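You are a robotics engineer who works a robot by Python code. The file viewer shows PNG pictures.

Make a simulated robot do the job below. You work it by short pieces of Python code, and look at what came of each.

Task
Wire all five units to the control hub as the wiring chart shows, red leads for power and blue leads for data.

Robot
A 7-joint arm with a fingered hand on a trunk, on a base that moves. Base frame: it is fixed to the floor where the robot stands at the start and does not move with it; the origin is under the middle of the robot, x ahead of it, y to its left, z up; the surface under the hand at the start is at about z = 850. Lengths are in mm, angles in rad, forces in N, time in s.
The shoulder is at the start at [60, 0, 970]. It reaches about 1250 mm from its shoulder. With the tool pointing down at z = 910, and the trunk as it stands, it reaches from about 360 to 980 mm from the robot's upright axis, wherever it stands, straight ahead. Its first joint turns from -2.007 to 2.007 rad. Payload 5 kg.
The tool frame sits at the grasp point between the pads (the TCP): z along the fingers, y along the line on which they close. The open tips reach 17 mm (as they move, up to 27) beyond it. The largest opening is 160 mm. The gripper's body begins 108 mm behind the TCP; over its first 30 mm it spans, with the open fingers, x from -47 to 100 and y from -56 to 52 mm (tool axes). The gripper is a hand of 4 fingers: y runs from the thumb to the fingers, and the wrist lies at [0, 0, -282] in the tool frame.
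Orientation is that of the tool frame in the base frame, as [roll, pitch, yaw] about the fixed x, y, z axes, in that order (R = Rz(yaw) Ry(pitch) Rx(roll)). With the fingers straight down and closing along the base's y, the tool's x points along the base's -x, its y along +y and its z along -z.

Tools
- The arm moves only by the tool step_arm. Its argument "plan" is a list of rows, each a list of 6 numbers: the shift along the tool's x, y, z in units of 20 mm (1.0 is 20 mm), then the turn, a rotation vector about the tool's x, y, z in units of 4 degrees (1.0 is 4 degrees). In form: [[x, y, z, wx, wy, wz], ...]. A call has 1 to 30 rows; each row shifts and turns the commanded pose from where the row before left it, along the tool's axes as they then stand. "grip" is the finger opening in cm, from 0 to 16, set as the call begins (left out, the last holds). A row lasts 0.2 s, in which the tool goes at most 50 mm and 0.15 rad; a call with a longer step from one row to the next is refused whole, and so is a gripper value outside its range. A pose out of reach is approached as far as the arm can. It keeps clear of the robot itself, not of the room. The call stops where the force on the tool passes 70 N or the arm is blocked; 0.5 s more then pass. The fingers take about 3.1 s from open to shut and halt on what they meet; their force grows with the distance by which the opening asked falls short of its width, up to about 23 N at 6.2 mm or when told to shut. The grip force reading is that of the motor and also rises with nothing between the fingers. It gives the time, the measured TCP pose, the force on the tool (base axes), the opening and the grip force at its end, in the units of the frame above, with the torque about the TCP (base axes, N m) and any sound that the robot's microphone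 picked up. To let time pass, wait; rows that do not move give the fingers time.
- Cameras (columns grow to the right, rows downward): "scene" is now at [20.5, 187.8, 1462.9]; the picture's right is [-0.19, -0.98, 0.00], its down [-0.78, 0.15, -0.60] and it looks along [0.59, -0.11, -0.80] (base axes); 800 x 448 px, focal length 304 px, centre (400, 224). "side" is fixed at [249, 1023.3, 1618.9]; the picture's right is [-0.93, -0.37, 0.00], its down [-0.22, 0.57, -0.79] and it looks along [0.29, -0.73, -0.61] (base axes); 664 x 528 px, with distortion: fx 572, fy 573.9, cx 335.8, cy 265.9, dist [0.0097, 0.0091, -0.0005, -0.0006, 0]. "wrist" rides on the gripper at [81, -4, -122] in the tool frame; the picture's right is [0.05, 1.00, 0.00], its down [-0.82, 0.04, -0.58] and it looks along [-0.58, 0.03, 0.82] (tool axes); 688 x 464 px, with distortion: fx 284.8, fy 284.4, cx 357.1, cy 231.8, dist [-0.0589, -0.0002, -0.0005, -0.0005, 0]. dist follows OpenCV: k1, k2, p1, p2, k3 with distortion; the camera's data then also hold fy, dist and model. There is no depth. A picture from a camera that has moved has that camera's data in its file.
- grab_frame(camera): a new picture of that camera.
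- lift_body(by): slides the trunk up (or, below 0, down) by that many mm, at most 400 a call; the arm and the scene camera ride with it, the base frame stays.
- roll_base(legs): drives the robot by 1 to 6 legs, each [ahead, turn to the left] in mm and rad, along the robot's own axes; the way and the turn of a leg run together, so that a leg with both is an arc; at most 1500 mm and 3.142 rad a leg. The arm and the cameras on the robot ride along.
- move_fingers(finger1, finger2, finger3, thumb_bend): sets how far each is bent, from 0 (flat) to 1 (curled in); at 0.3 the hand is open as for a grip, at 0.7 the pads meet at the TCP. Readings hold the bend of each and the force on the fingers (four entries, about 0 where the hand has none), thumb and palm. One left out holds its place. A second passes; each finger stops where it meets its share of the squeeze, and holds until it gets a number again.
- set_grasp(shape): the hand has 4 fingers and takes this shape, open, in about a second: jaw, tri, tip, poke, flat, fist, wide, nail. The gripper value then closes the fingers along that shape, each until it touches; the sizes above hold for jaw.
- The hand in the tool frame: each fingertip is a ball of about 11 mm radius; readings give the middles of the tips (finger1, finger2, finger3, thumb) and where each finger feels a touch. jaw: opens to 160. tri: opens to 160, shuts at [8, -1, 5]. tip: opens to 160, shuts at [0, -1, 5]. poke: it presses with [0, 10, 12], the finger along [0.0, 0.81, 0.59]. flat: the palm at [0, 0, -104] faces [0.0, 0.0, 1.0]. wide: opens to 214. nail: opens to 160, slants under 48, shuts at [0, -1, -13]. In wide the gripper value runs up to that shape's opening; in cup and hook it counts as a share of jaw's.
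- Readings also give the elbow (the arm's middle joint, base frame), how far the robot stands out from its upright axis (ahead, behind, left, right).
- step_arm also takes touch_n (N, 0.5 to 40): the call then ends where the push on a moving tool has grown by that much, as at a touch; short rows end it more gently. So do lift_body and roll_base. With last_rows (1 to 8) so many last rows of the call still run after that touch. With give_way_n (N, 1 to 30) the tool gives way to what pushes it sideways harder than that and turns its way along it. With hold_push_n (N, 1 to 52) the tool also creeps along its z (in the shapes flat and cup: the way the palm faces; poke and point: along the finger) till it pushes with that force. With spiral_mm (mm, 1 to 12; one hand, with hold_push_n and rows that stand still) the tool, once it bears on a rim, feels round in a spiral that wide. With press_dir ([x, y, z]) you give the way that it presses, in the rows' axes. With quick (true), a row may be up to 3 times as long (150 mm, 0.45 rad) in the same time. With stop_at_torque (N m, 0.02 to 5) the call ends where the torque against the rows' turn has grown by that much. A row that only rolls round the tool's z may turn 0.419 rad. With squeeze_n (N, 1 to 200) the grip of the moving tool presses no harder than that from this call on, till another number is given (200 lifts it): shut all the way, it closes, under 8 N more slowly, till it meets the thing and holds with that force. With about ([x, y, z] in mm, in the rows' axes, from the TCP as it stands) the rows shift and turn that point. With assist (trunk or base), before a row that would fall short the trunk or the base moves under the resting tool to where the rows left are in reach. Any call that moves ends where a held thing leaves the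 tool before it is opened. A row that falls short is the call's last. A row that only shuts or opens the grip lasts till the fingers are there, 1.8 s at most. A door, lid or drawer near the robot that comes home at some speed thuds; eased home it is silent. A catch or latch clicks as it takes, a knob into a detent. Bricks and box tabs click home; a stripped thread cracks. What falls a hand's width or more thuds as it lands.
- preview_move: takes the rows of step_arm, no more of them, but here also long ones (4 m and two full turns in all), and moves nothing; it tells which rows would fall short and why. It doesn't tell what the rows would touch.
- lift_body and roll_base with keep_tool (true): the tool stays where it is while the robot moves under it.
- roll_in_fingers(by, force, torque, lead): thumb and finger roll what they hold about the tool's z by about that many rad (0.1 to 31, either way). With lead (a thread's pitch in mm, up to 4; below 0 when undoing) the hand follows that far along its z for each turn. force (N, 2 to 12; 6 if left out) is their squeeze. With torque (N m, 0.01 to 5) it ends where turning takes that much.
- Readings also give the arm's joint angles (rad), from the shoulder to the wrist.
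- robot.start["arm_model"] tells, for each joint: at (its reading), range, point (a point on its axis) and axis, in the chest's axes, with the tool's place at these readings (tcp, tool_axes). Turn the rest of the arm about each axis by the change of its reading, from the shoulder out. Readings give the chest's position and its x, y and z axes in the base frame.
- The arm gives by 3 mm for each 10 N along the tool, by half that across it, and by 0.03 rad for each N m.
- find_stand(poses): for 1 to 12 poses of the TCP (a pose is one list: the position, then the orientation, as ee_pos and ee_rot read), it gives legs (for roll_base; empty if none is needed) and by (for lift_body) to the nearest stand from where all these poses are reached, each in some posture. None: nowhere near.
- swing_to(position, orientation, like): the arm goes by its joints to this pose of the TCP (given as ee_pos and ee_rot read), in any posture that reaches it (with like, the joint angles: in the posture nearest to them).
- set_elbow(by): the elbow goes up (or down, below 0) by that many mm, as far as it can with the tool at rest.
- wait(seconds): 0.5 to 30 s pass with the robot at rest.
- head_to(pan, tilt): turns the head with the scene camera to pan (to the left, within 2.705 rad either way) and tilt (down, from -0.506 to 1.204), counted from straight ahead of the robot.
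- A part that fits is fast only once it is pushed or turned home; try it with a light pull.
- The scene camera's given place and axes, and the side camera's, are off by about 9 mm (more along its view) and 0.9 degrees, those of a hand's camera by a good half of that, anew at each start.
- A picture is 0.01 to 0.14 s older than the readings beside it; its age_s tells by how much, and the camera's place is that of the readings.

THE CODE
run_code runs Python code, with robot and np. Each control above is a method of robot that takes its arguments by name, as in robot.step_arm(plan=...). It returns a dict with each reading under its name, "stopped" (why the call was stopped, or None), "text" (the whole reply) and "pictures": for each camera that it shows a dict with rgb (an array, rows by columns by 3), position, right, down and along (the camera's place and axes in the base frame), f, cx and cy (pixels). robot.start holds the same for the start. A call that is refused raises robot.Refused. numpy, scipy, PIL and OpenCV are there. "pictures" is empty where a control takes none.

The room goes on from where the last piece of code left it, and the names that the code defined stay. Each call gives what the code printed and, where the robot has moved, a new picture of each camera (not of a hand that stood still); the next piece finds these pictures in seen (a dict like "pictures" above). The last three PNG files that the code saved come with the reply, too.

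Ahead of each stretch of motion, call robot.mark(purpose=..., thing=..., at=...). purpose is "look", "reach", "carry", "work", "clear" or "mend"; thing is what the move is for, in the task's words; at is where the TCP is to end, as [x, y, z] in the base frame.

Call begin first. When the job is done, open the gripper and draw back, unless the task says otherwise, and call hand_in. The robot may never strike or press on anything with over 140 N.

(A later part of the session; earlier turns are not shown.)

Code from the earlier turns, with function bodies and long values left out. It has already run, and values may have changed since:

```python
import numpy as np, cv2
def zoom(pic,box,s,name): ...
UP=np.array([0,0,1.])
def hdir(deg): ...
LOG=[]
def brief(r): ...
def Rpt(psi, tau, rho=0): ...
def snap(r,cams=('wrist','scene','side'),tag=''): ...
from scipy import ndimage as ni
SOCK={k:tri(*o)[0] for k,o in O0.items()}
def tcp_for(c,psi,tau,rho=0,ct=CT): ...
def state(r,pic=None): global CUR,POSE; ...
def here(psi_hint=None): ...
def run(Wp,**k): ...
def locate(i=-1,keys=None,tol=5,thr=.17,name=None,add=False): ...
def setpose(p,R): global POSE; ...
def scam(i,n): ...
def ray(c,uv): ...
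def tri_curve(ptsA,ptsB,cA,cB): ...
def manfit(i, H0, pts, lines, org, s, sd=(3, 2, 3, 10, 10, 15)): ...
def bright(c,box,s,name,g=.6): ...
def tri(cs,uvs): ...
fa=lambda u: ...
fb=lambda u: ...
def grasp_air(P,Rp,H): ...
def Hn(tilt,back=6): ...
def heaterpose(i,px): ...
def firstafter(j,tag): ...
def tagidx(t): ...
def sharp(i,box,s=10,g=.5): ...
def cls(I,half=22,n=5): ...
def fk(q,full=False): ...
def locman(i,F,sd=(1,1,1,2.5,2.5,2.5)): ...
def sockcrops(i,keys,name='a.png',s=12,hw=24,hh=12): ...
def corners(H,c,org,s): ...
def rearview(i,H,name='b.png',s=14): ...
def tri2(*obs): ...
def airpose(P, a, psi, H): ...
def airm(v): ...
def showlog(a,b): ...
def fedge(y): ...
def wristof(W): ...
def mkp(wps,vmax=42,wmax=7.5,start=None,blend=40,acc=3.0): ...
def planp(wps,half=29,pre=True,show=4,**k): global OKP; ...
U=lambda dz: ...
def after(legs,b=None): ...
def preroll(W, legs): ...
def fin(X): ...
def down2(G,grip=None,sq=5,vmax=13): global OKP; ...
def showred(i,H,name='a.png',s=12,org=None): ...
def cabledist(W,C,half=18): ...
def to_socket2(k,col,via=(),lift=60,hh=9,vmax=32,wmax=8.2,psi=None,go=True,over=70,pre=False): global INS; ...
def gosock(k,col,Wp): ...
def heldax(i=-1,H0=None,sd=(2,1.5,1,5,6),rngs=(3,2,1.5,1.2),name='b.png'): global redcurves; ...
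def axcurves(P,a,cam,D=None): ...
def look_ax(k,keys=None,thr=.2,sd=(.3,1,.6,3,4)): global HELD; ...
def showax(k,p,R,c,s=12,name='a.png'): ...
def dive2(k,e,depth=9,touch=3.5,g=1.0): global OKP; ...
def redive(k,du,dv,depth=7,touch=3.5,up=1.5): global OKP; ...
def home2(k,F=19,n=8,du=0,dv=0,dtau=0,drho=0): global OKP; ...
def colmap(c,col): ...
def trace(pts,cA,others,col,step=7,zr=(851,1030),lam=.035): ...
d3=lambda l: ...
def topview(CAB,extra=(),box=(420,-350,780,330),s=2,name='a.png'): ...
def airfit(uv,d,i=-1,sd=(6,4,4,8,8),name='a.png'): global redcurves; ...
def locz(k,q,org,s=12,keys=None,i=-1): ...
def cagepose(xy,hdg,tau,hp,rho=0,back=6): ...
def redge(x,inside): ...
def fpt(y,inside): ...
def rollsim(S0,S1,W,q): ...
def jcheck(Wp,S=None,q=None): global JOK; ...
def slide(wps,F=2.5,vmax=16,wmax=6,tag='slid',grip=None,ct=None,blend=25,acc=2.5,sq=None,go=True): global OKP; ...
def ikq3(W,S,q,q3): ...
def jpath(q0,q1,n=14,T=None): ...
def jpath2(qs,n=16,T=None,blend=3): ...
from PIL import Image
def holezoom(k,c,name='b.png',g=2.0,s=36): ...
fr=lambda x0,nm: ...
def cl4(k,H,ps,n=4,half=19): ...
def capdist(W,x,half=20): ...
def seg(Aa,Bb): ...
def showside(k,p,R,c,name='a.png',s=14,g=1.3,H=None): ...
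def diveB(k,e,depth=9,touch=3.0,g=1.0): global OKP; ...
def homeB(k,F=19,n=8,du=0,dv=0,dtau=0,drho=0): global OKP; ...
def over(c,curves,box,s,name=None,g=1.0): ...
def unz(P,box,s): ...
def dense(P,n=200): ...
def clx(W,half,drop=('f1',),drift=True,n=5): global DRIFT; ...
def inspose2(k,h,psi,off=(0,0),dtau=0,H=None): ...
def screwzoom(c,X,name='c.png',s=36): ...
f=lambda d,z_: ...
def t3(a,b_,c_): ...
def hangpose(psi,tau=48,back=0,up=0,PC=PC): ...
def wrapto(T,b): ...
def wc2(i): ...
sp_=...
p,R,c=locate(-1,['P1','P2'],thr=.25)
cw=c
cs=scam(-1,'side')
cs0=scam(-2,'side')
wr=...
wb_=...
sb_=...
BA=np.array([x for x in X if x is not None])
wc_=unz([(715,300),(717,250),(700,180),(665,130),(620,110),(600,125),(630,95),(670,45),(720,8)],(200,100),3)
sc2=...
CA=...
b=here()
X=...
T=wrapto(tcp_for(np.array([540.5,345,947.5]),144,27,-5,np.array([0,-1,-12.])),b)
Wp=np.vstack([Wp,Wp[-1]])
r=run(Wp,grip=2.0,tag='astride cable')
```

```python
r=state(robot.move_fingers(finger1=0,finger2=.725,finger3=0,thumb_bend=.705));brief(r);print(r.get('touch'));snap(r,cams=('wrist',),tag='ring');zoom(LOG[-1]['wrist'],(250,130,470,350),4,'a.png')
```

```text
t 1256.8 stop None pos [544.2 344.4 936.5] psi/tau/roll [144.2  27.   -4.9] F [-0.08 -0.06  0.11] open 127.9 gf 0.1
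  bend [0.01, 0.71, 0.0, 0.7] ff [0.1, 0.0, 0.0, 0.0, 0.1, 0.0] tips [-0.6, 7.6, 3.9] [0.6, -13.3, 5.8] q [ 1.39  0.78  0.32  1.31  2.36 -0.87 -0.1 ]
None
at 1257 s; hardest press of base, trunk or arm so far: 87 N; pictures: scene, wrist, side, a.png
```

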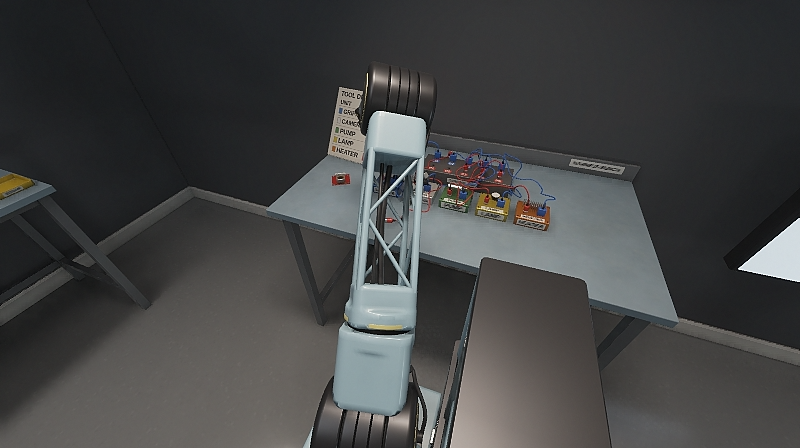

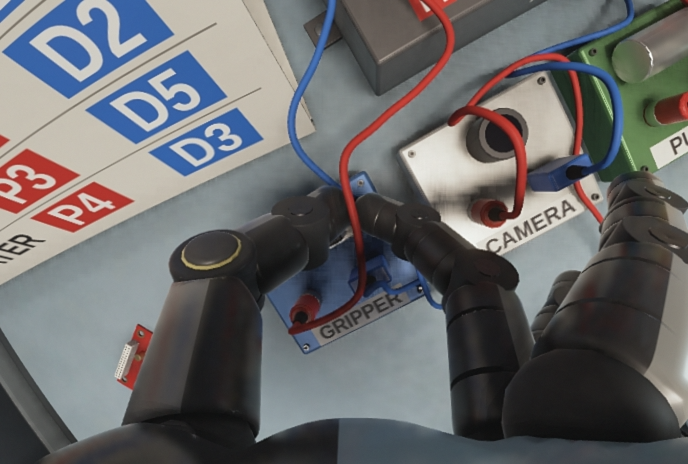

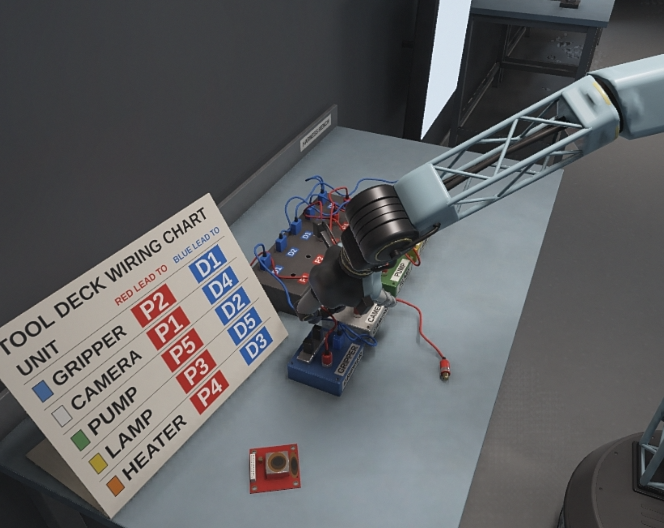

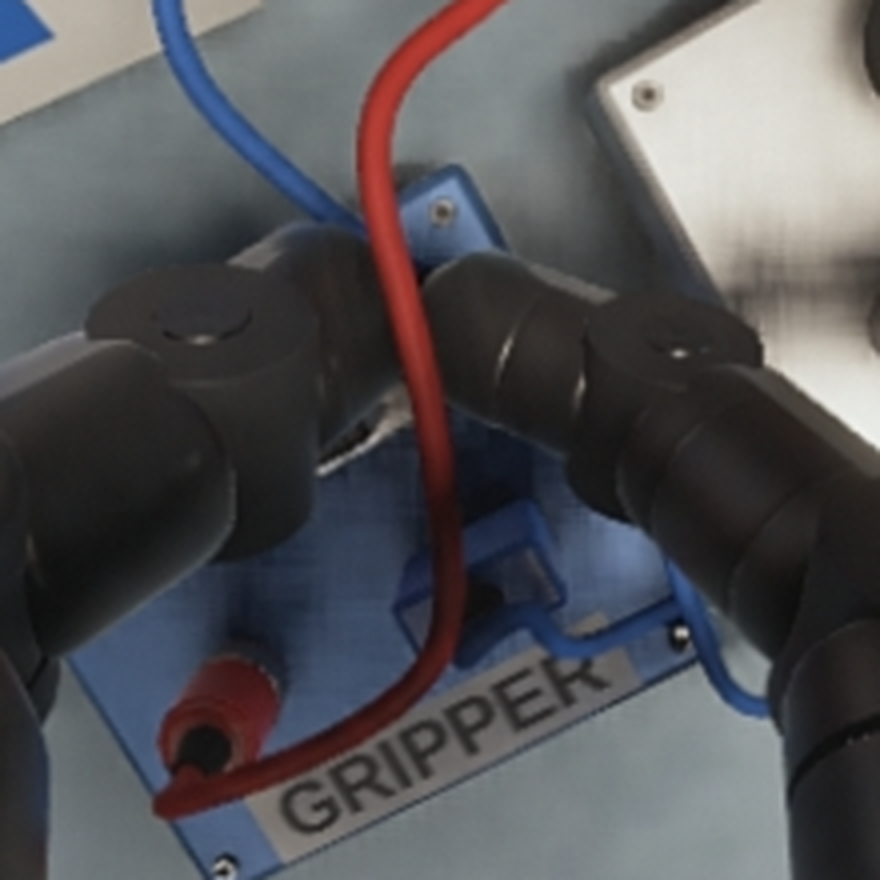

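```python
r=state(robot.move_fingers(finger2=.74,thumb_bend=.715));print(r['fingertips'],r['finger forces'])
NT=np.array([0,-2,-7.]);b=here();ring=lambda X,psi,tau,rho=0: wrapto(tcp_for(np.array(X,float),psi,tau,rho,NT),b)
W=[ring((548,338,965),144,27,-4),ring((595,295,1010),142,31),ring((670,240,1065),142,38),ring((715,222,1095),144,43)]
Wp=mkp(W,vmax=12,blend=20,acc=1.5);jcheck(Wp);print(len(Wp),clx(Wp[3:],10,drop=('f1d','f3d'),n=3));OKP=JOK
robot.mark(purpose='mend',thing='red lead',at=Wp[-1][:3].round().tolist())
r=run(Wp,tag='ring slid',touch_n=3);zoom(LOG[-1]['side'],(200,120,440,400),4,'a.png')
```

```text
[[29.2, 124.7, -15.9], [-0.5, 6.5, 3.0], [-30.1, 125.8, -15.9], [0.5, -12.7, 4.2]] [0.1, 0.0, 0.0, 0.0, 0.0, 0.1]
q1 1.38..1.40 q2 0.78..1.02 q3 0.26..0.33 q4max 1.31 q5 2.27..2.38 |q6|min 0.88 q7 -0.48..-0.10 err 0.000 chest -0.12 end [ 1.39  1.02  0.26  0.59  2.27 -1.13 -0.48] 
25 [(20.0, 'chart', 'thumb'), (26.1, 'feat g', 'nail'), (29.4, 'feat g', 'thumb')]
t 1261.3 stop stopped in row 7: the force on the tool changed by as much as was asked; the commanded pose now lies on the row's line, as far along as the tool got pos [572.8 310.1 984.7] psi/tau/roll [143.1  29.2  -1.8] F [-1.6 -0.2 -0.5] open 127.6 gf 0.1
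  bend [0.01, 0.73, 0.0, 0.7] ff [0.0, 0.0, 0.1, 0.0, 0.0, 0.1] tips [-0.8, 5.0, 2.1] [0.5, -12.7, 4.2] q [ 1.4   0.8   0.32  1.18  2.36 -1.   -0.2 ]
  miss [-141.67   91.36 -105.16   -0.92  -13.82   -1.82] []
at 1262 s; hardest press of base, trunk or arm so far: 87 N; pictures: scene, wrist, side, a.png
```

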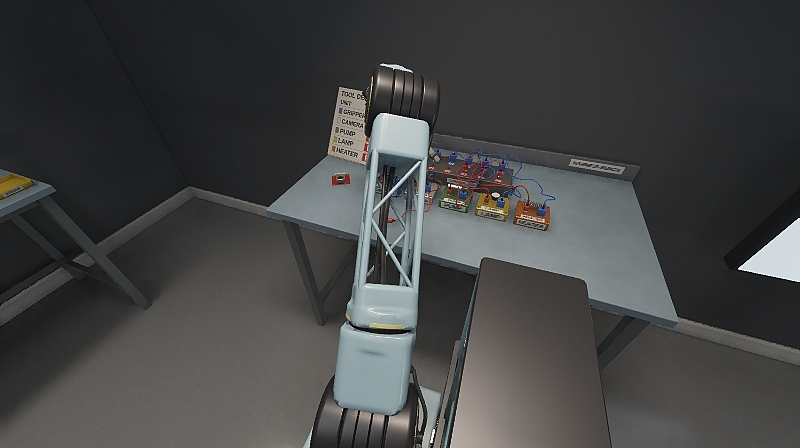

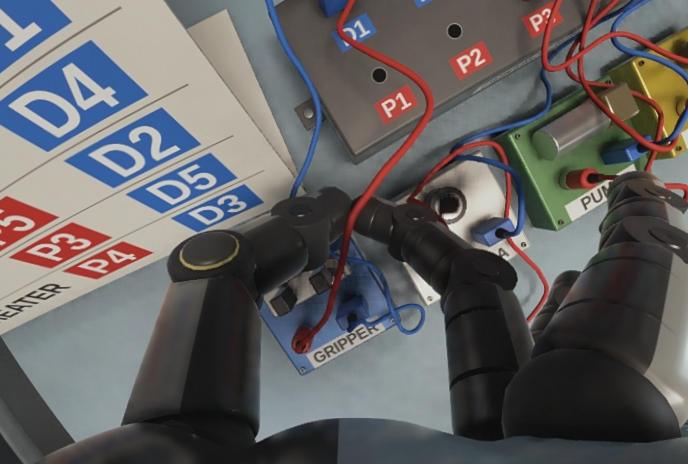

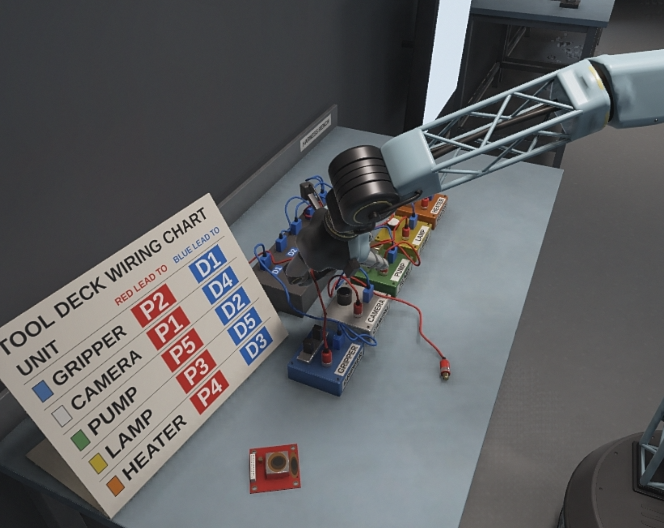

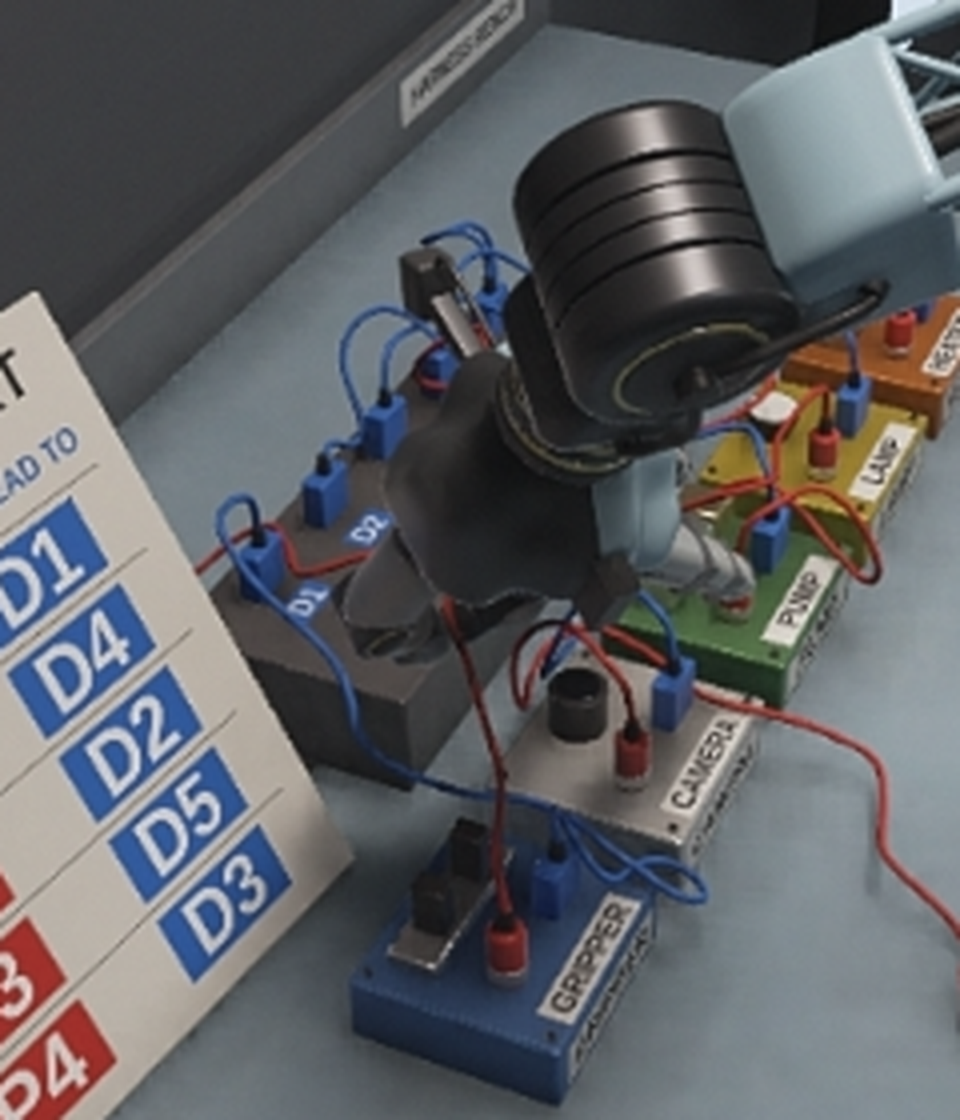

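```python
r=state(robot.wait(seconds=.5));print(r['force'],r.get('mean force'),r['ft_torque'],r['finger forces'],r.get('touch'))
A=[np.array(Image.fromarray(LOG[i]['side']['rgb']).crop((312,335,345,372)).resize((528,592),Image.BICUBIC)) for i in(-4,-1)];Image.fromarray(np.hstack(A)).save('a.png');zoom(LOG[-1]['wrist'],(270,150,450,370),4,'b.png')
```

```text
[-1.1, 0.7, -0.4] [-0.2, 0.49, -0.59] [0.01, 0.0, 0.02] [0.0, 0.1, 0.1, 0.0, 0.1, 0.0] None
at 1262 s; hardest press of base, trunk or arm so far: 87 N; pictures: scene, wrist, side, a.png, b.png
```

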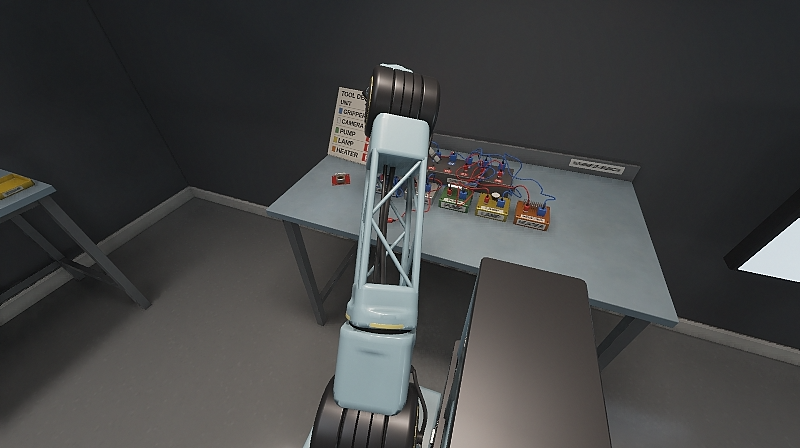

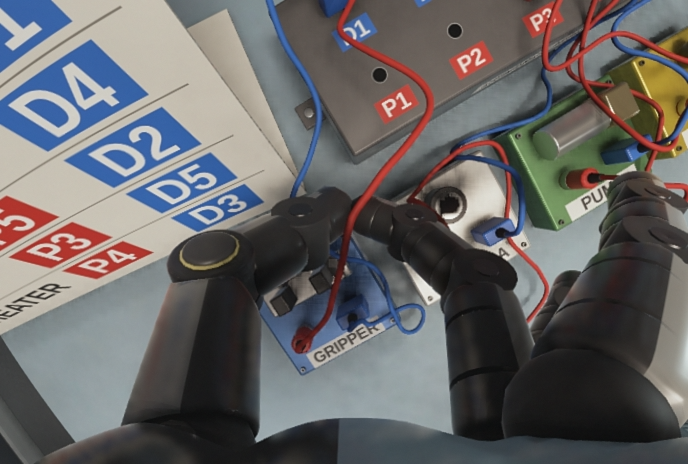

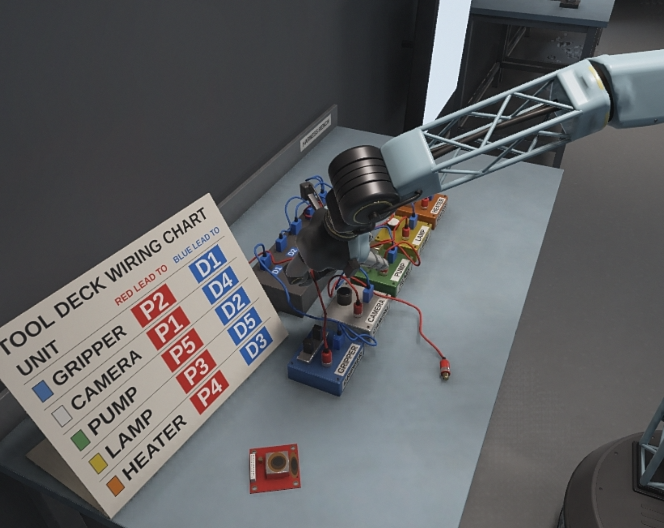

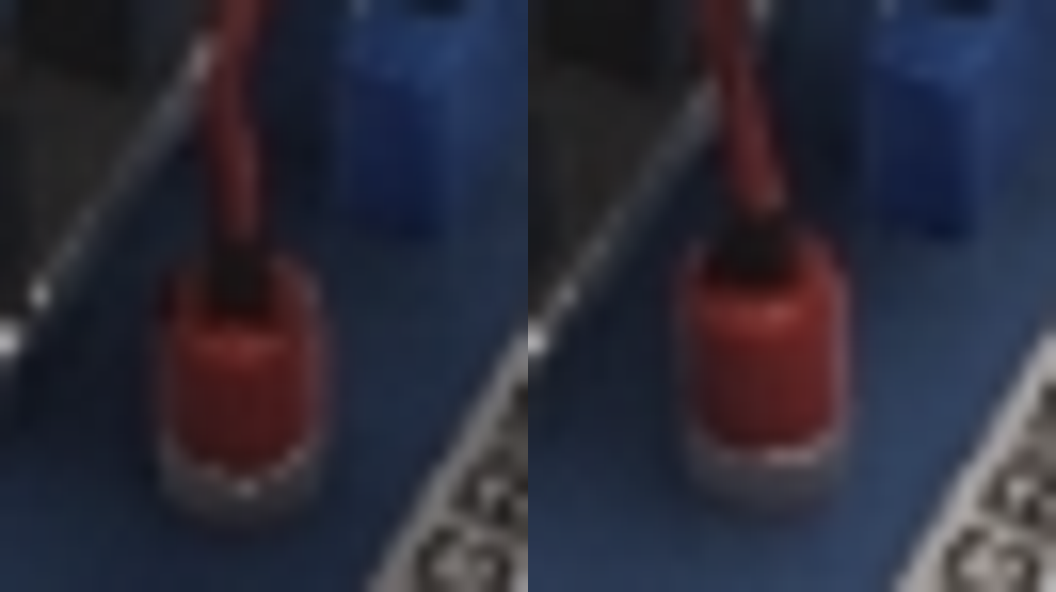

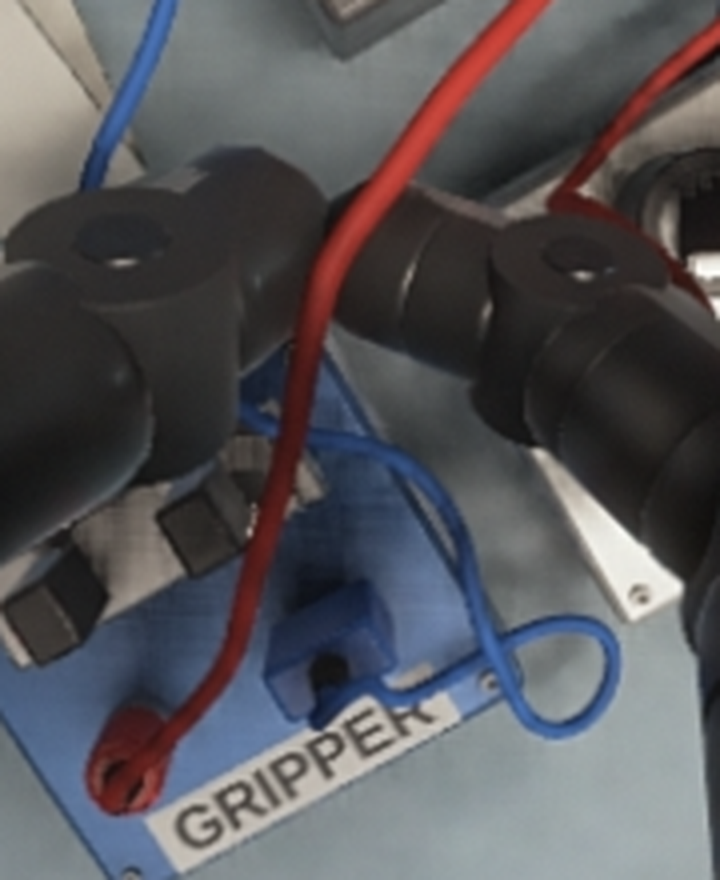

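```python
p,R,c=locate(-1,['P1','P2'],thr=.25);cw=c;setpose(p,R);cs=scam(-1,'side');cn=scam(-1,'scene')
over(cw,[],(290,0,490,230),4,'a.png');over(cs,[],(235,225,335,305),10,'b.png');over(cn,[],(410,135,480,185),12,'c.png');
```

```text
locate [ 2.15  0.87 -0.2  -0.8   1.84  2.03] {'P1': (np.float64(0.05), [-0.0, -0.0]), 'P2': (np.float64(0.06), [0.0, 0.0])}
at 1262 s; hardest press of base, trunk or arm so far: 87 N; pictures: a.png, b.png, c.png
```

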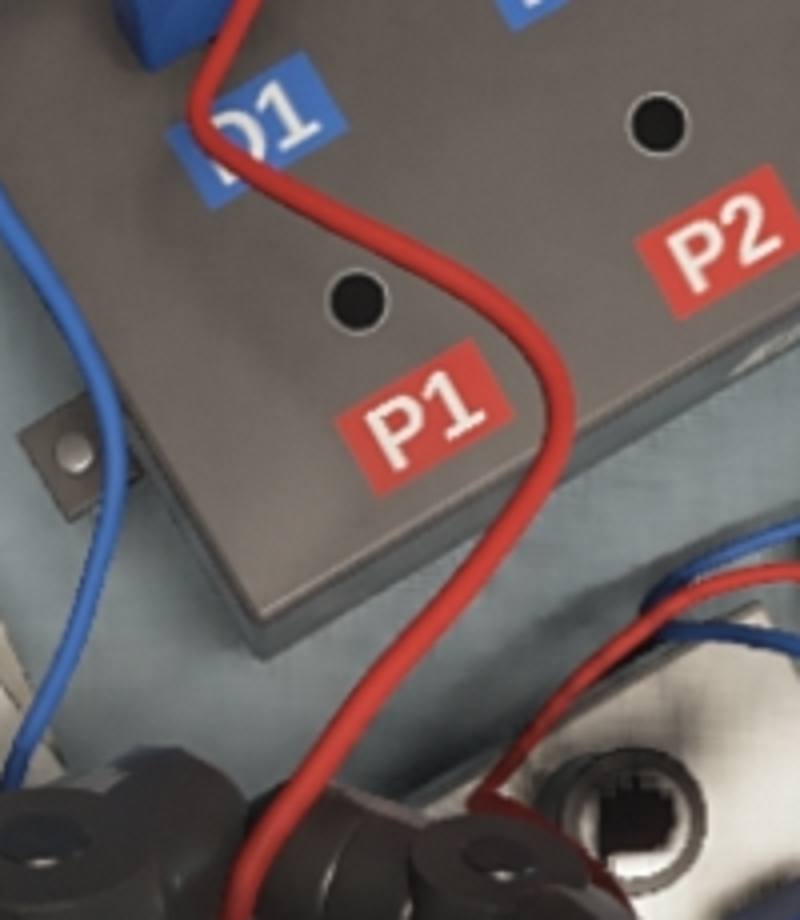

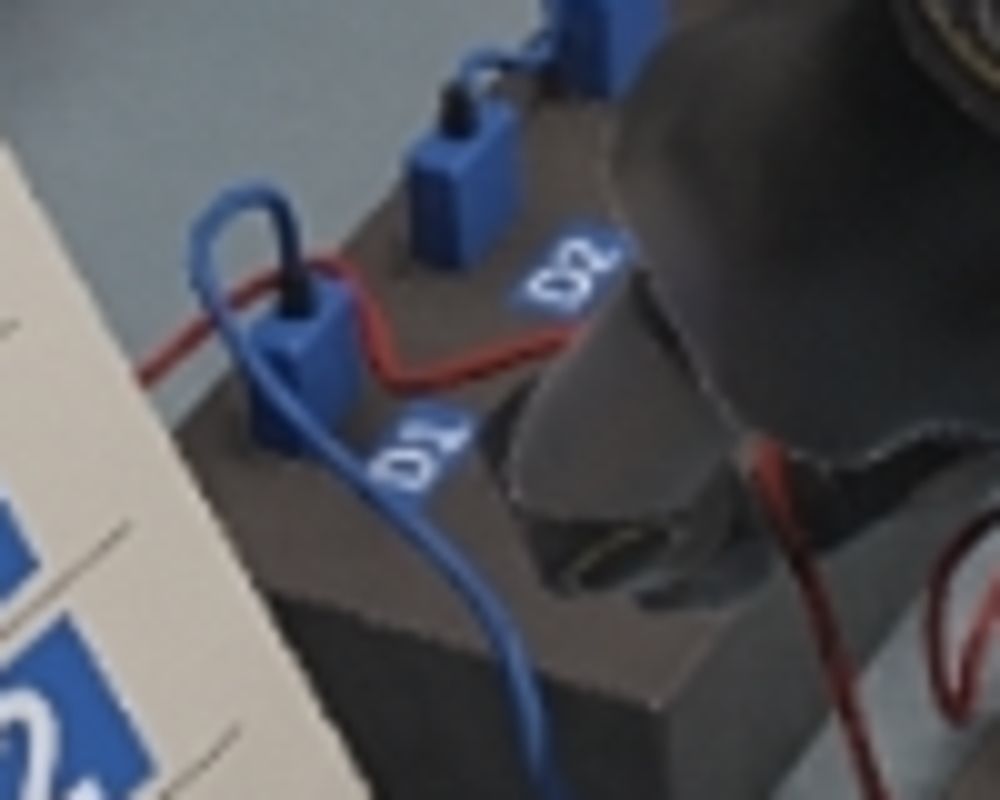

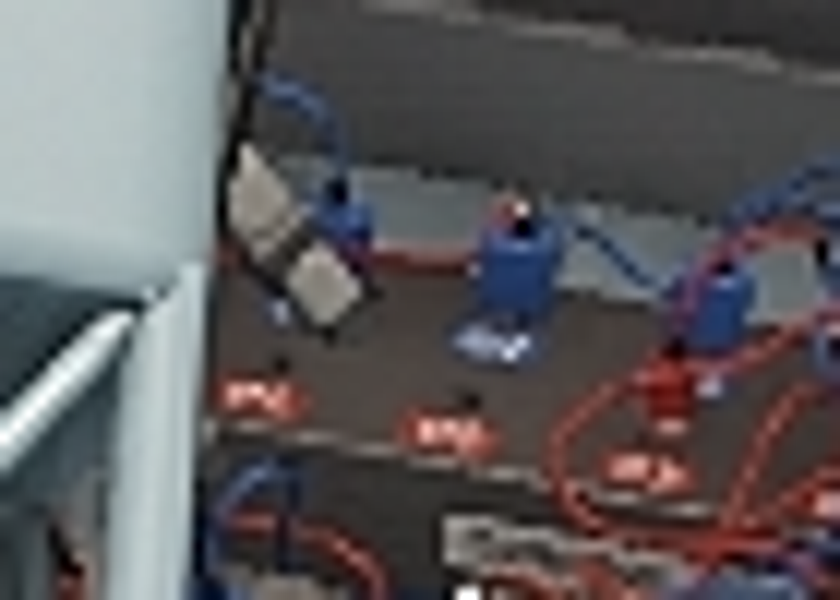

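```python
wp2=unz([(245,5),(215,60),(198,110),(230,160),(300,205),(400,255),(490,305),(545,360),(562,420),(535,490),(470,585),(380,690),(310,780),(255,855)],(290,0),4)
sp2=unz([(330,268),(365,310),(385,365),(400,383),(450,372),(520,350),(580,333)],(235,225),10)
X=tri_curve(wp2[:6],sp2,cw,cs)
im=cw['rgb'].astype(float);cm=im[...,0]-np.maximum(im[...,1],im[...,2])
D=dense(wp2,40);out=[]
for i in range(1,39,2):
    t=D[i+1]-D[i-1];t/=np.linalg.norm(t);n=np.array([-t[1],t[0]]);s=np.arange(-9,9,.1);q=D[i]+s[:,None]*n;v=ni.map_coordinates(cm,[q[:,1],q[:,0]],order=1);m=v>v.max()*.4
    e0,e1=ray(cw,q[m][0])[1],ray(cw,q[m][-1])[1];e0/=np.linalg.norm(e0);e1/=np.linalg.norm(e1);a=np.arccos(e0@e1);d=4.2/a;out.append(cw['position']+d*(e0+e1)/2);print(np.round(D[i]),round(d),np.round(out[-1]))
print(p+R@NT)
```

```text
[350.75   0.75] [694. 231. 932.] 0.1
[343.25  14.5 ] [686. 242. 937.] 0.1
[339.  27.] [679. 250. 942.] 0.0
[347.   39.5] [665. 253. 951.] 0.0
[364.5   50.75] [650. 250. 959.] 0.1
[389.5   63.25] [636. 242. 958.] 7.3
[347.   7.] 262 [702. 228. 912.]
[341.  21.] 222 [681. 247. 942.]
[343.  34.] 283 [701. 236. 885.]
[354.  44.] 270 [686. 234. 894.]
[366.  52.] 208 [655. 245. 947.]
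[379.  58.] 202 [645. 242. 951.]
[392.  65.] 198 [636. 238. 953.]
[405.  72.] 192 [627. 236. 958.]
[417.  81.] 193 [619. 232. 957.]
[426.  92.] 190 [610. 232. 958.]
[430. 106.] 184 [602. 237. 962.]
[424. 120.] 179 [597. 244. 964.]
[416. 132.] 173 [593. 253. 967.]
[408. 144.] 168 [590. 261. 969.]
[399. 155.] 164 [588. 270. 972.]
[389. 167.] 158 [586. 278. 976.]
[380. 178.] 154 [584. 286. 979.]
[371. 190.] 153 [581. 293. 979.]
[362. 201.] 140 [578. 301. 992.]
[572.21 311.   991.18]
at 1262 s; hardest press of base, trunk or arm so far: 87 N; pictures: none, as the robot has not moved
```

```python
b=here();W=[ring((573,305,968),143,29,0),ring((582,282,952),141,30,2),ring((600,255,948),145,31,3),ring((628,246,948),150,32,3)]
Wp=mkp(W,vmax=8,blend=10,acc=1.5);jcheck(Wp);print(len(Wp),clx(Wp,9,drop=('f1d','f3d'),n=4));OKP=JOK
print({n:v[0] for n,v in cabledist(Wp[-1],BA,9).items()},{n:v[0] for n,v in cabledist(Wp[-1],CA,9).items()},{n:v[0] for n,v in cabledist(Wp[len(Wp)//2],CA,9).items()})
r=run(Wp,tag='ring slid',touch_n=2.2);zoom(LOG[-1]['side'],(220,200,400,400),5,'a.png')
```

```text
q1 1.40..1.46 q2 0.80..0.90 q3 0.28..0.32 q4max 1.18 q5 2.30..2.37 |q6|min 0.94 q7 -0.38..-0.19 err 0.000 chest -0.09 end [ 1.46  0.9   0.31  1.09  2.3  -0.94 -0.38] 
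17 [(10.7, 'hub', 'nail'), (14.9, 'hub', 'thumb'), (15.6, 'hub', 'f2'), (18.8, 'feat p', 'f3')]
{} {} {'f2': 7, 'thumb': 22}
t 1266.2 stop stopped in row 13: the held thing left the tool; the commanded pose is now the measured one pos [600.9 254.2 942.1] psi/tau/roll [145.   31.    3.1] F [ 0.  -0.4  0.4] open 127.6 gf 0.0
  bend [0.01, 0.73, 0.0, 0.7] ff [0.1, 0.0, 0.1, 0.0, 0.0, 0.0] tips [-0.8, 5.0, 2.1] [0.5, -12.7, 4.2] q [ 1.43  0.87  0.29  1.14  2.3  -0.98 -0.27]
  miss [-27.    12.73  -0.47  -5.07  -0.89   0.13] []
at 1266 s; hardest press of base, trunk or arm so far: 87 N; pictures: scene, wrist, side, a.png
```

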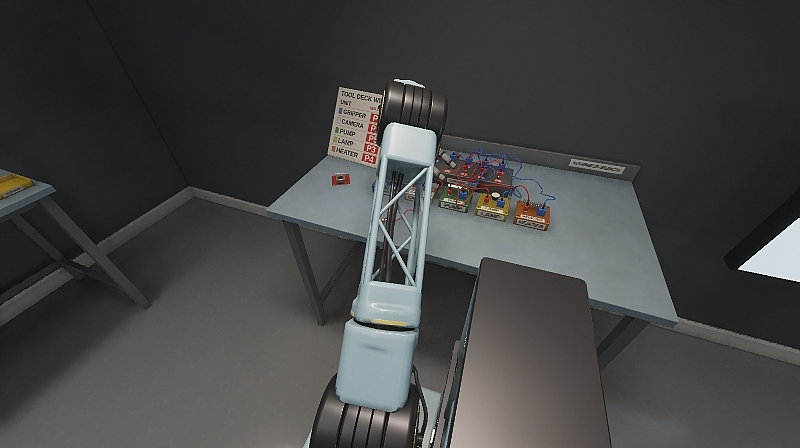

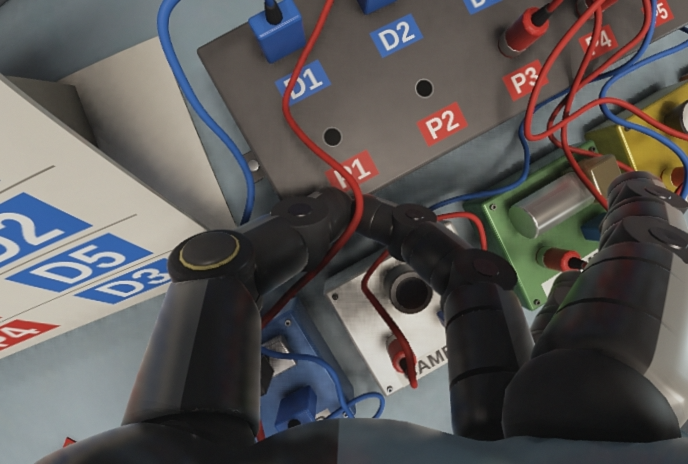

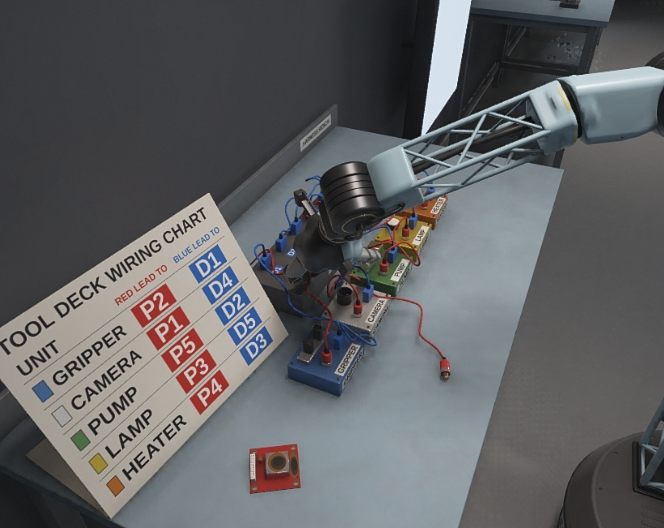

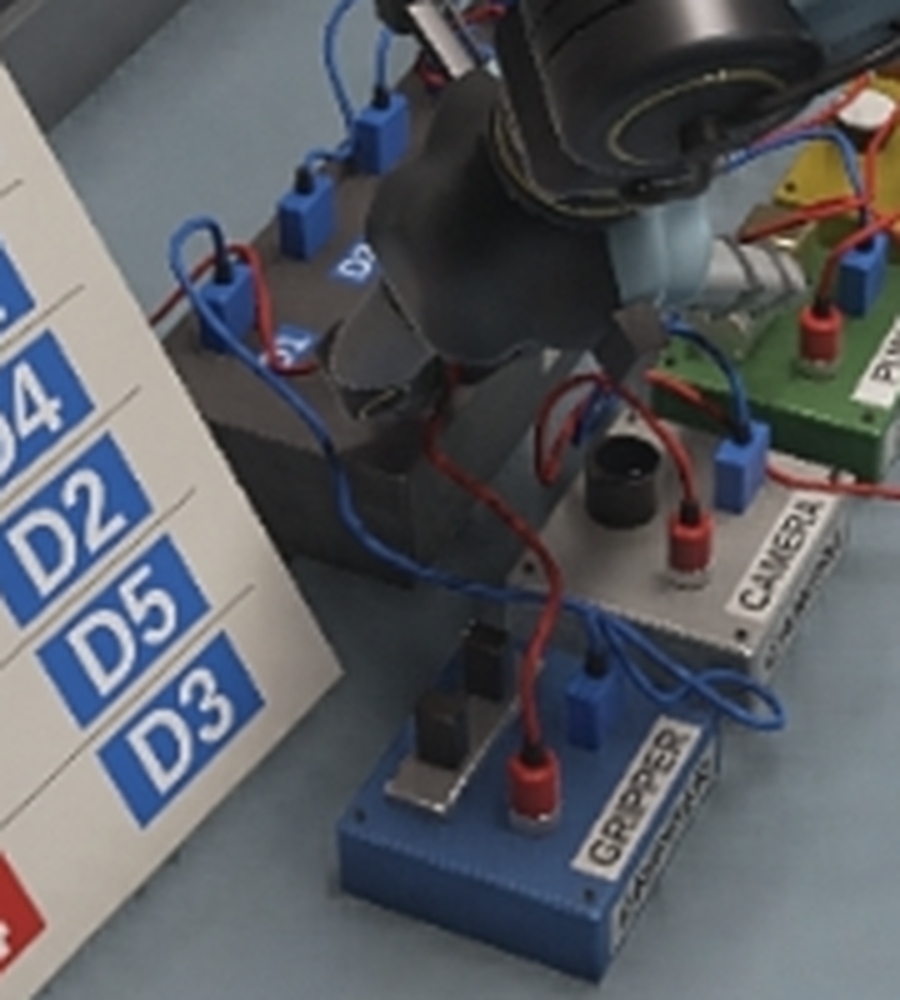

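```python
GPB=SOCK['gP']+[0,0,36];b=here()
W=[ring((578,272,982),143,31,3),ring((525,262,1003),139,31,3),ring((455,268,1004),135,31,3),ring((405,296,1002),133,31,3)]
Wp=mkp(W,vmax=14,blend=20,acc=1.5);jcheck(Wp);print(len(Wp),clx(Wp[2:],9,drop=('f1d','f3d'),n=3));OKP=JOK
print([round(np.linalg.norm(w[:3]+Rpt(*w[3:])@NT-GPB)) for w in Wp],[min([v[0] for v in cabledist(w,CA,9).values()]+[25]) for w in Wp[:10]])
```

```text
q1 1.33..1.43 q2 0.54..0.88 q3 0.27..0.30 q4max 1.62 q5 2.30..2.34 |q6|min 0.99 q7 -0.27..0.13 err 0.000 chest -0.10 end [ 1.33  0.54  0.27  1.62  2.34 -1.04  0.13] 
19 [(27.1, 'hub', 'nail')]
[179, 176, 171, 167, 164, 163, 164, 165, 167, 166, 165, 166, 167, 169, 169, 169, 169, 170, 172] [17, 20, 24, 23, 20, 17, 15, 13, 12, 14]
at 1266 s; hardest press of base, trunk or arm so far: 87 N; pictures: none, as the robot has not moved
```

```python
robot.mark(purpose='mend',thing='red lead',at=Wp[-1][:3].round().tolist())
r=run(Wp,tag='pulled',touch_n=2.5);zoom(LOG[-1]['side'],(220,200,460,400),4,'a.png')
```

```text
t 1275.8 stop None pos [405.9 292.5 996.3] psi/tau/roll [133.2  31.3   2.7] F [-0.1  0.1 -0.5] open 127.7 gf 0.1
  bend [0.01, 0.73, 0.0, 0.7] ff [0.0, 0.0, 0.0, 0.1, 0.0, 0.0] tips [-0.8, 5.0, 2.1] [0.5, -12.7, 4.2] q [ 1.33  0.54  0.28  1.62  2.33 -1.03  0.13]
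  miss [ 0.69  1.25  1.49  0.21  0.22 -0.31] []
at 1276 s; hardest press of base, trunk or arm so far: 87 N; pictures: scene, wrist, side, a.png
```

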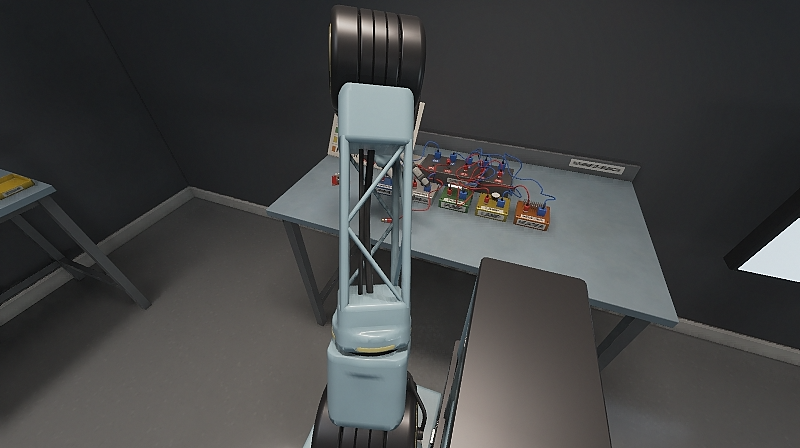

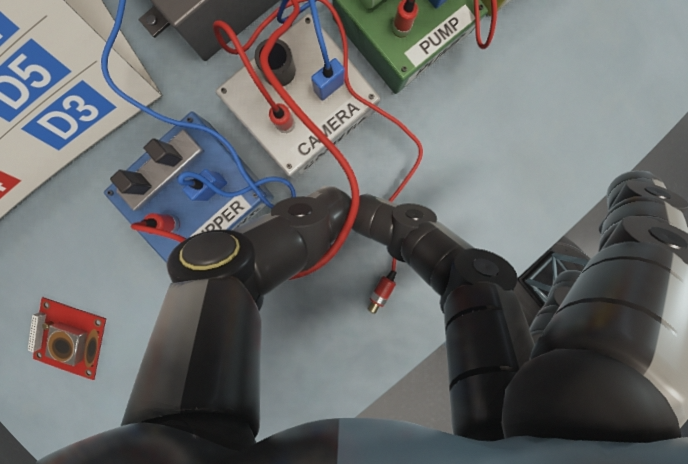

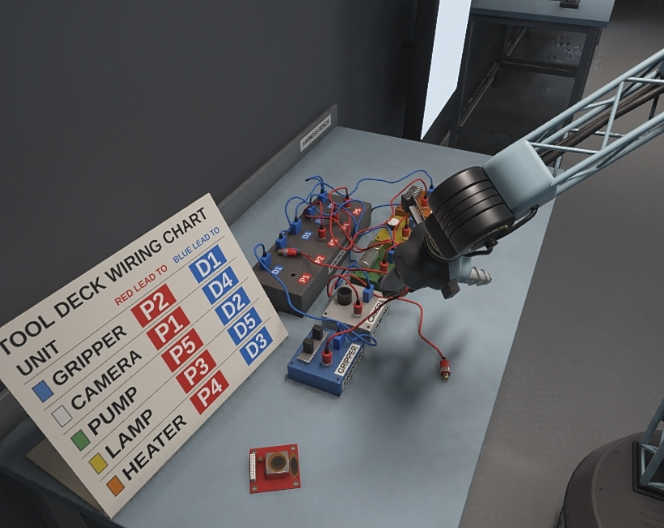

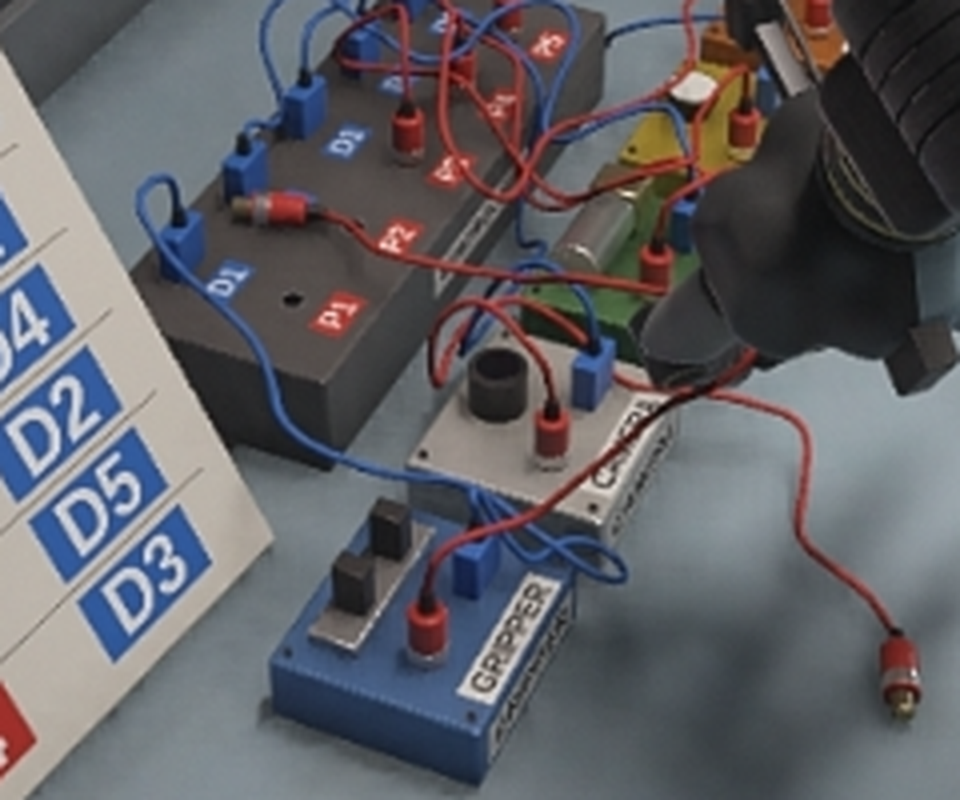

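```python
b=here();OKP=True;lf=hdir(43)
W=np.array([b,b+np.r_[1*lf-3*UP,0,0,0],b+np.r_[2*lf-5*UP,0,0,0],b+np.r_[3*lf-6*UP,0,0,0],b+np.r_[4*lf-6*UP,0,0,0],b+np.r_[5*lf-5*UP,0,0,0],b+np.r_[7*lf+2*UP,0,0,0],b+np.r_[10*lf+14*UP,0,0,0],b+np.r_[12*lf+28*UP,0,0,0],b+np.r_[13*lf+38*UP,0,0,0]])
r=run(W,grip=5.5,tag='let go');zoom(LOG[-1]['side'],(220,200,460,400),4,'a.png')
```

```text
t 1278.3 stop None pos [ 412.8  300.4 1034.3] psi/tau/roll [133.2  31.3   2.7] F [-0.2  0.3  0.1] open 55.2 gf 0.0
  bend [0.02, 0.56, 0.01, 0.56] ff [0.0, 0.0, 0.0, 0.0, 0.0, 0.0] tips [0.2, 38.0, 6.1] [0.2, -40.2, 3.8] q [ 1.33  0.52  0.29  1.56  2.36 -1.1   0.08]
  miss [-2.49 -1.53  0.1  -0.03 -0.06 -0.01] []
at 1278 s; hardest press of base, trunk or arm so far: 87 N; pictures: scene, wrist, side, a.png
```

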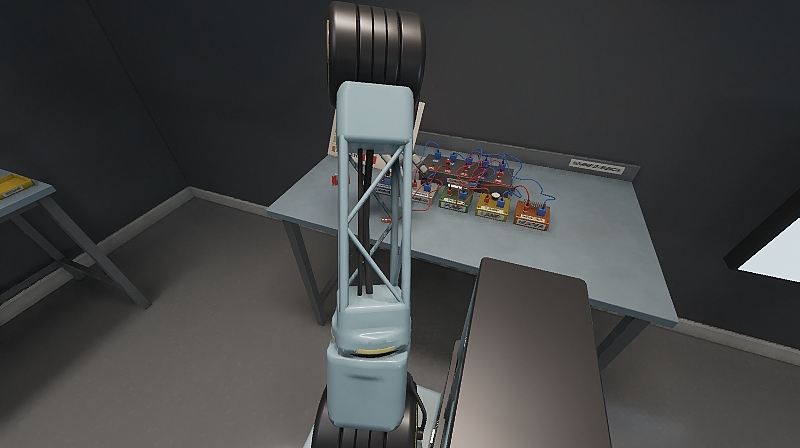

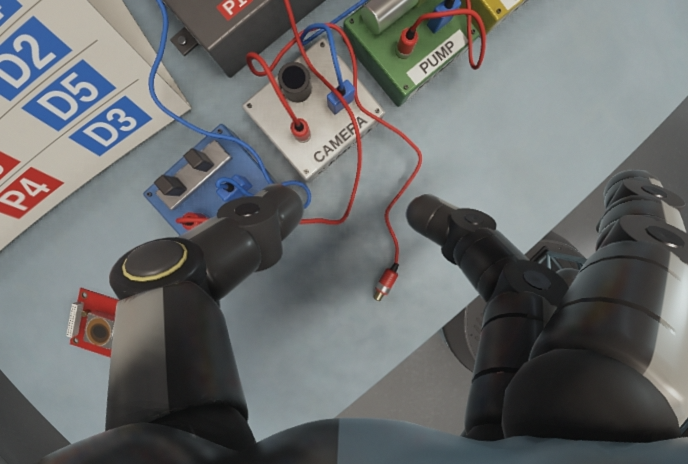

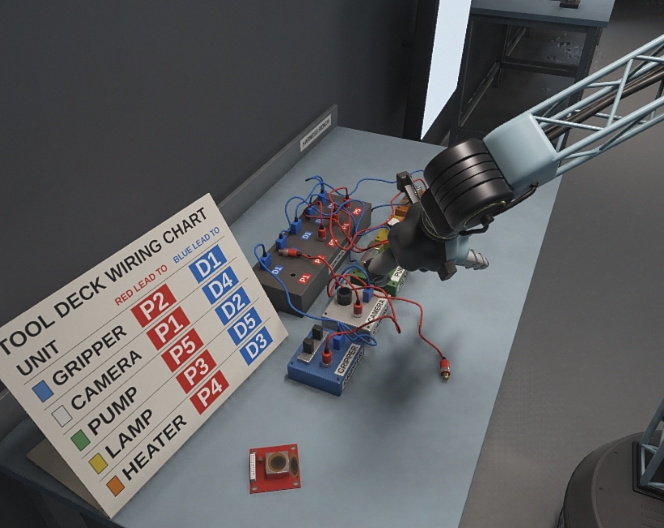

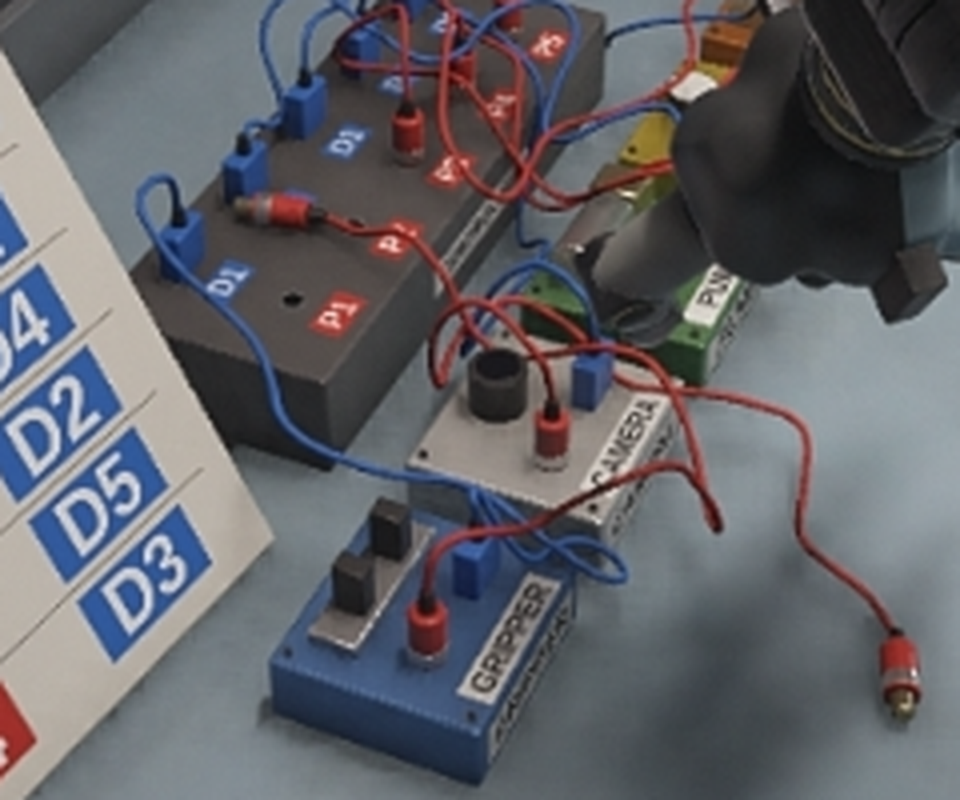

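```python
b=here();V=ring((585,195,1020),162,27,10)
Wp=planp([np.r_[(b[:3]+V[:3])/2+[0,0,20],(b[3:]+V[3:])/2],V],half=26,vmax=32);jcheck(Wp);assert OKP and JOK
robot.mark(purpose='mend',thing='red lead',at=(V[:3]-[0,0,95]).round().tolist())
r=run(Wp,grip=3.0,tag='over gap');zoom(LOG[-1]['wrist'],(230,40,500,330),3,'a.png');over(scam(-2,'side'),[],(270,235,390,315),10,'b.png');
```

```text
clear: hub/nail 78.7@9, hub/thumb 83.0@9, chart/thumb 85.1@9, lens/nail 91.3@7
9 rows; every row is in reach
q1 1.33..1.58 q2 0.52..0.77 q3 0.29..0.39 q4max 1.55 q5 2.36..2.37 |q6|min 1.01 q7 -0.72..0.08 err 0.000 chest 0.01 end [ 1.58  0.77  0.39  1.19  2.36 -1.01 -0.72] 
t 1280.6 stop None pos [ 587.2  192.2 1011.1] psi/tau/roll [161.6  26.7   9.9] F [-0.5  0.2  0.6] open 27.2 gf 0.1
  bend [0.01, 0.63, 0.02, 0.63] ff [0.1, 0.0, 0.1, 0.0, 0.0, 0.0] tips [0.0, 24.8, 6.9] [0.5, -28.1, 4.2] q [ 1.58  0.77  0.39  1.18  2.36 -1.02 -0.72]
  miss [ 0.43  0.77 -2.38 -0.35 -0.22 -0.18] []
at 1281 s; hardest press of base, trunk or arm so far: 87 N; pictures: scene, wrist, side, a.png, b.png
```

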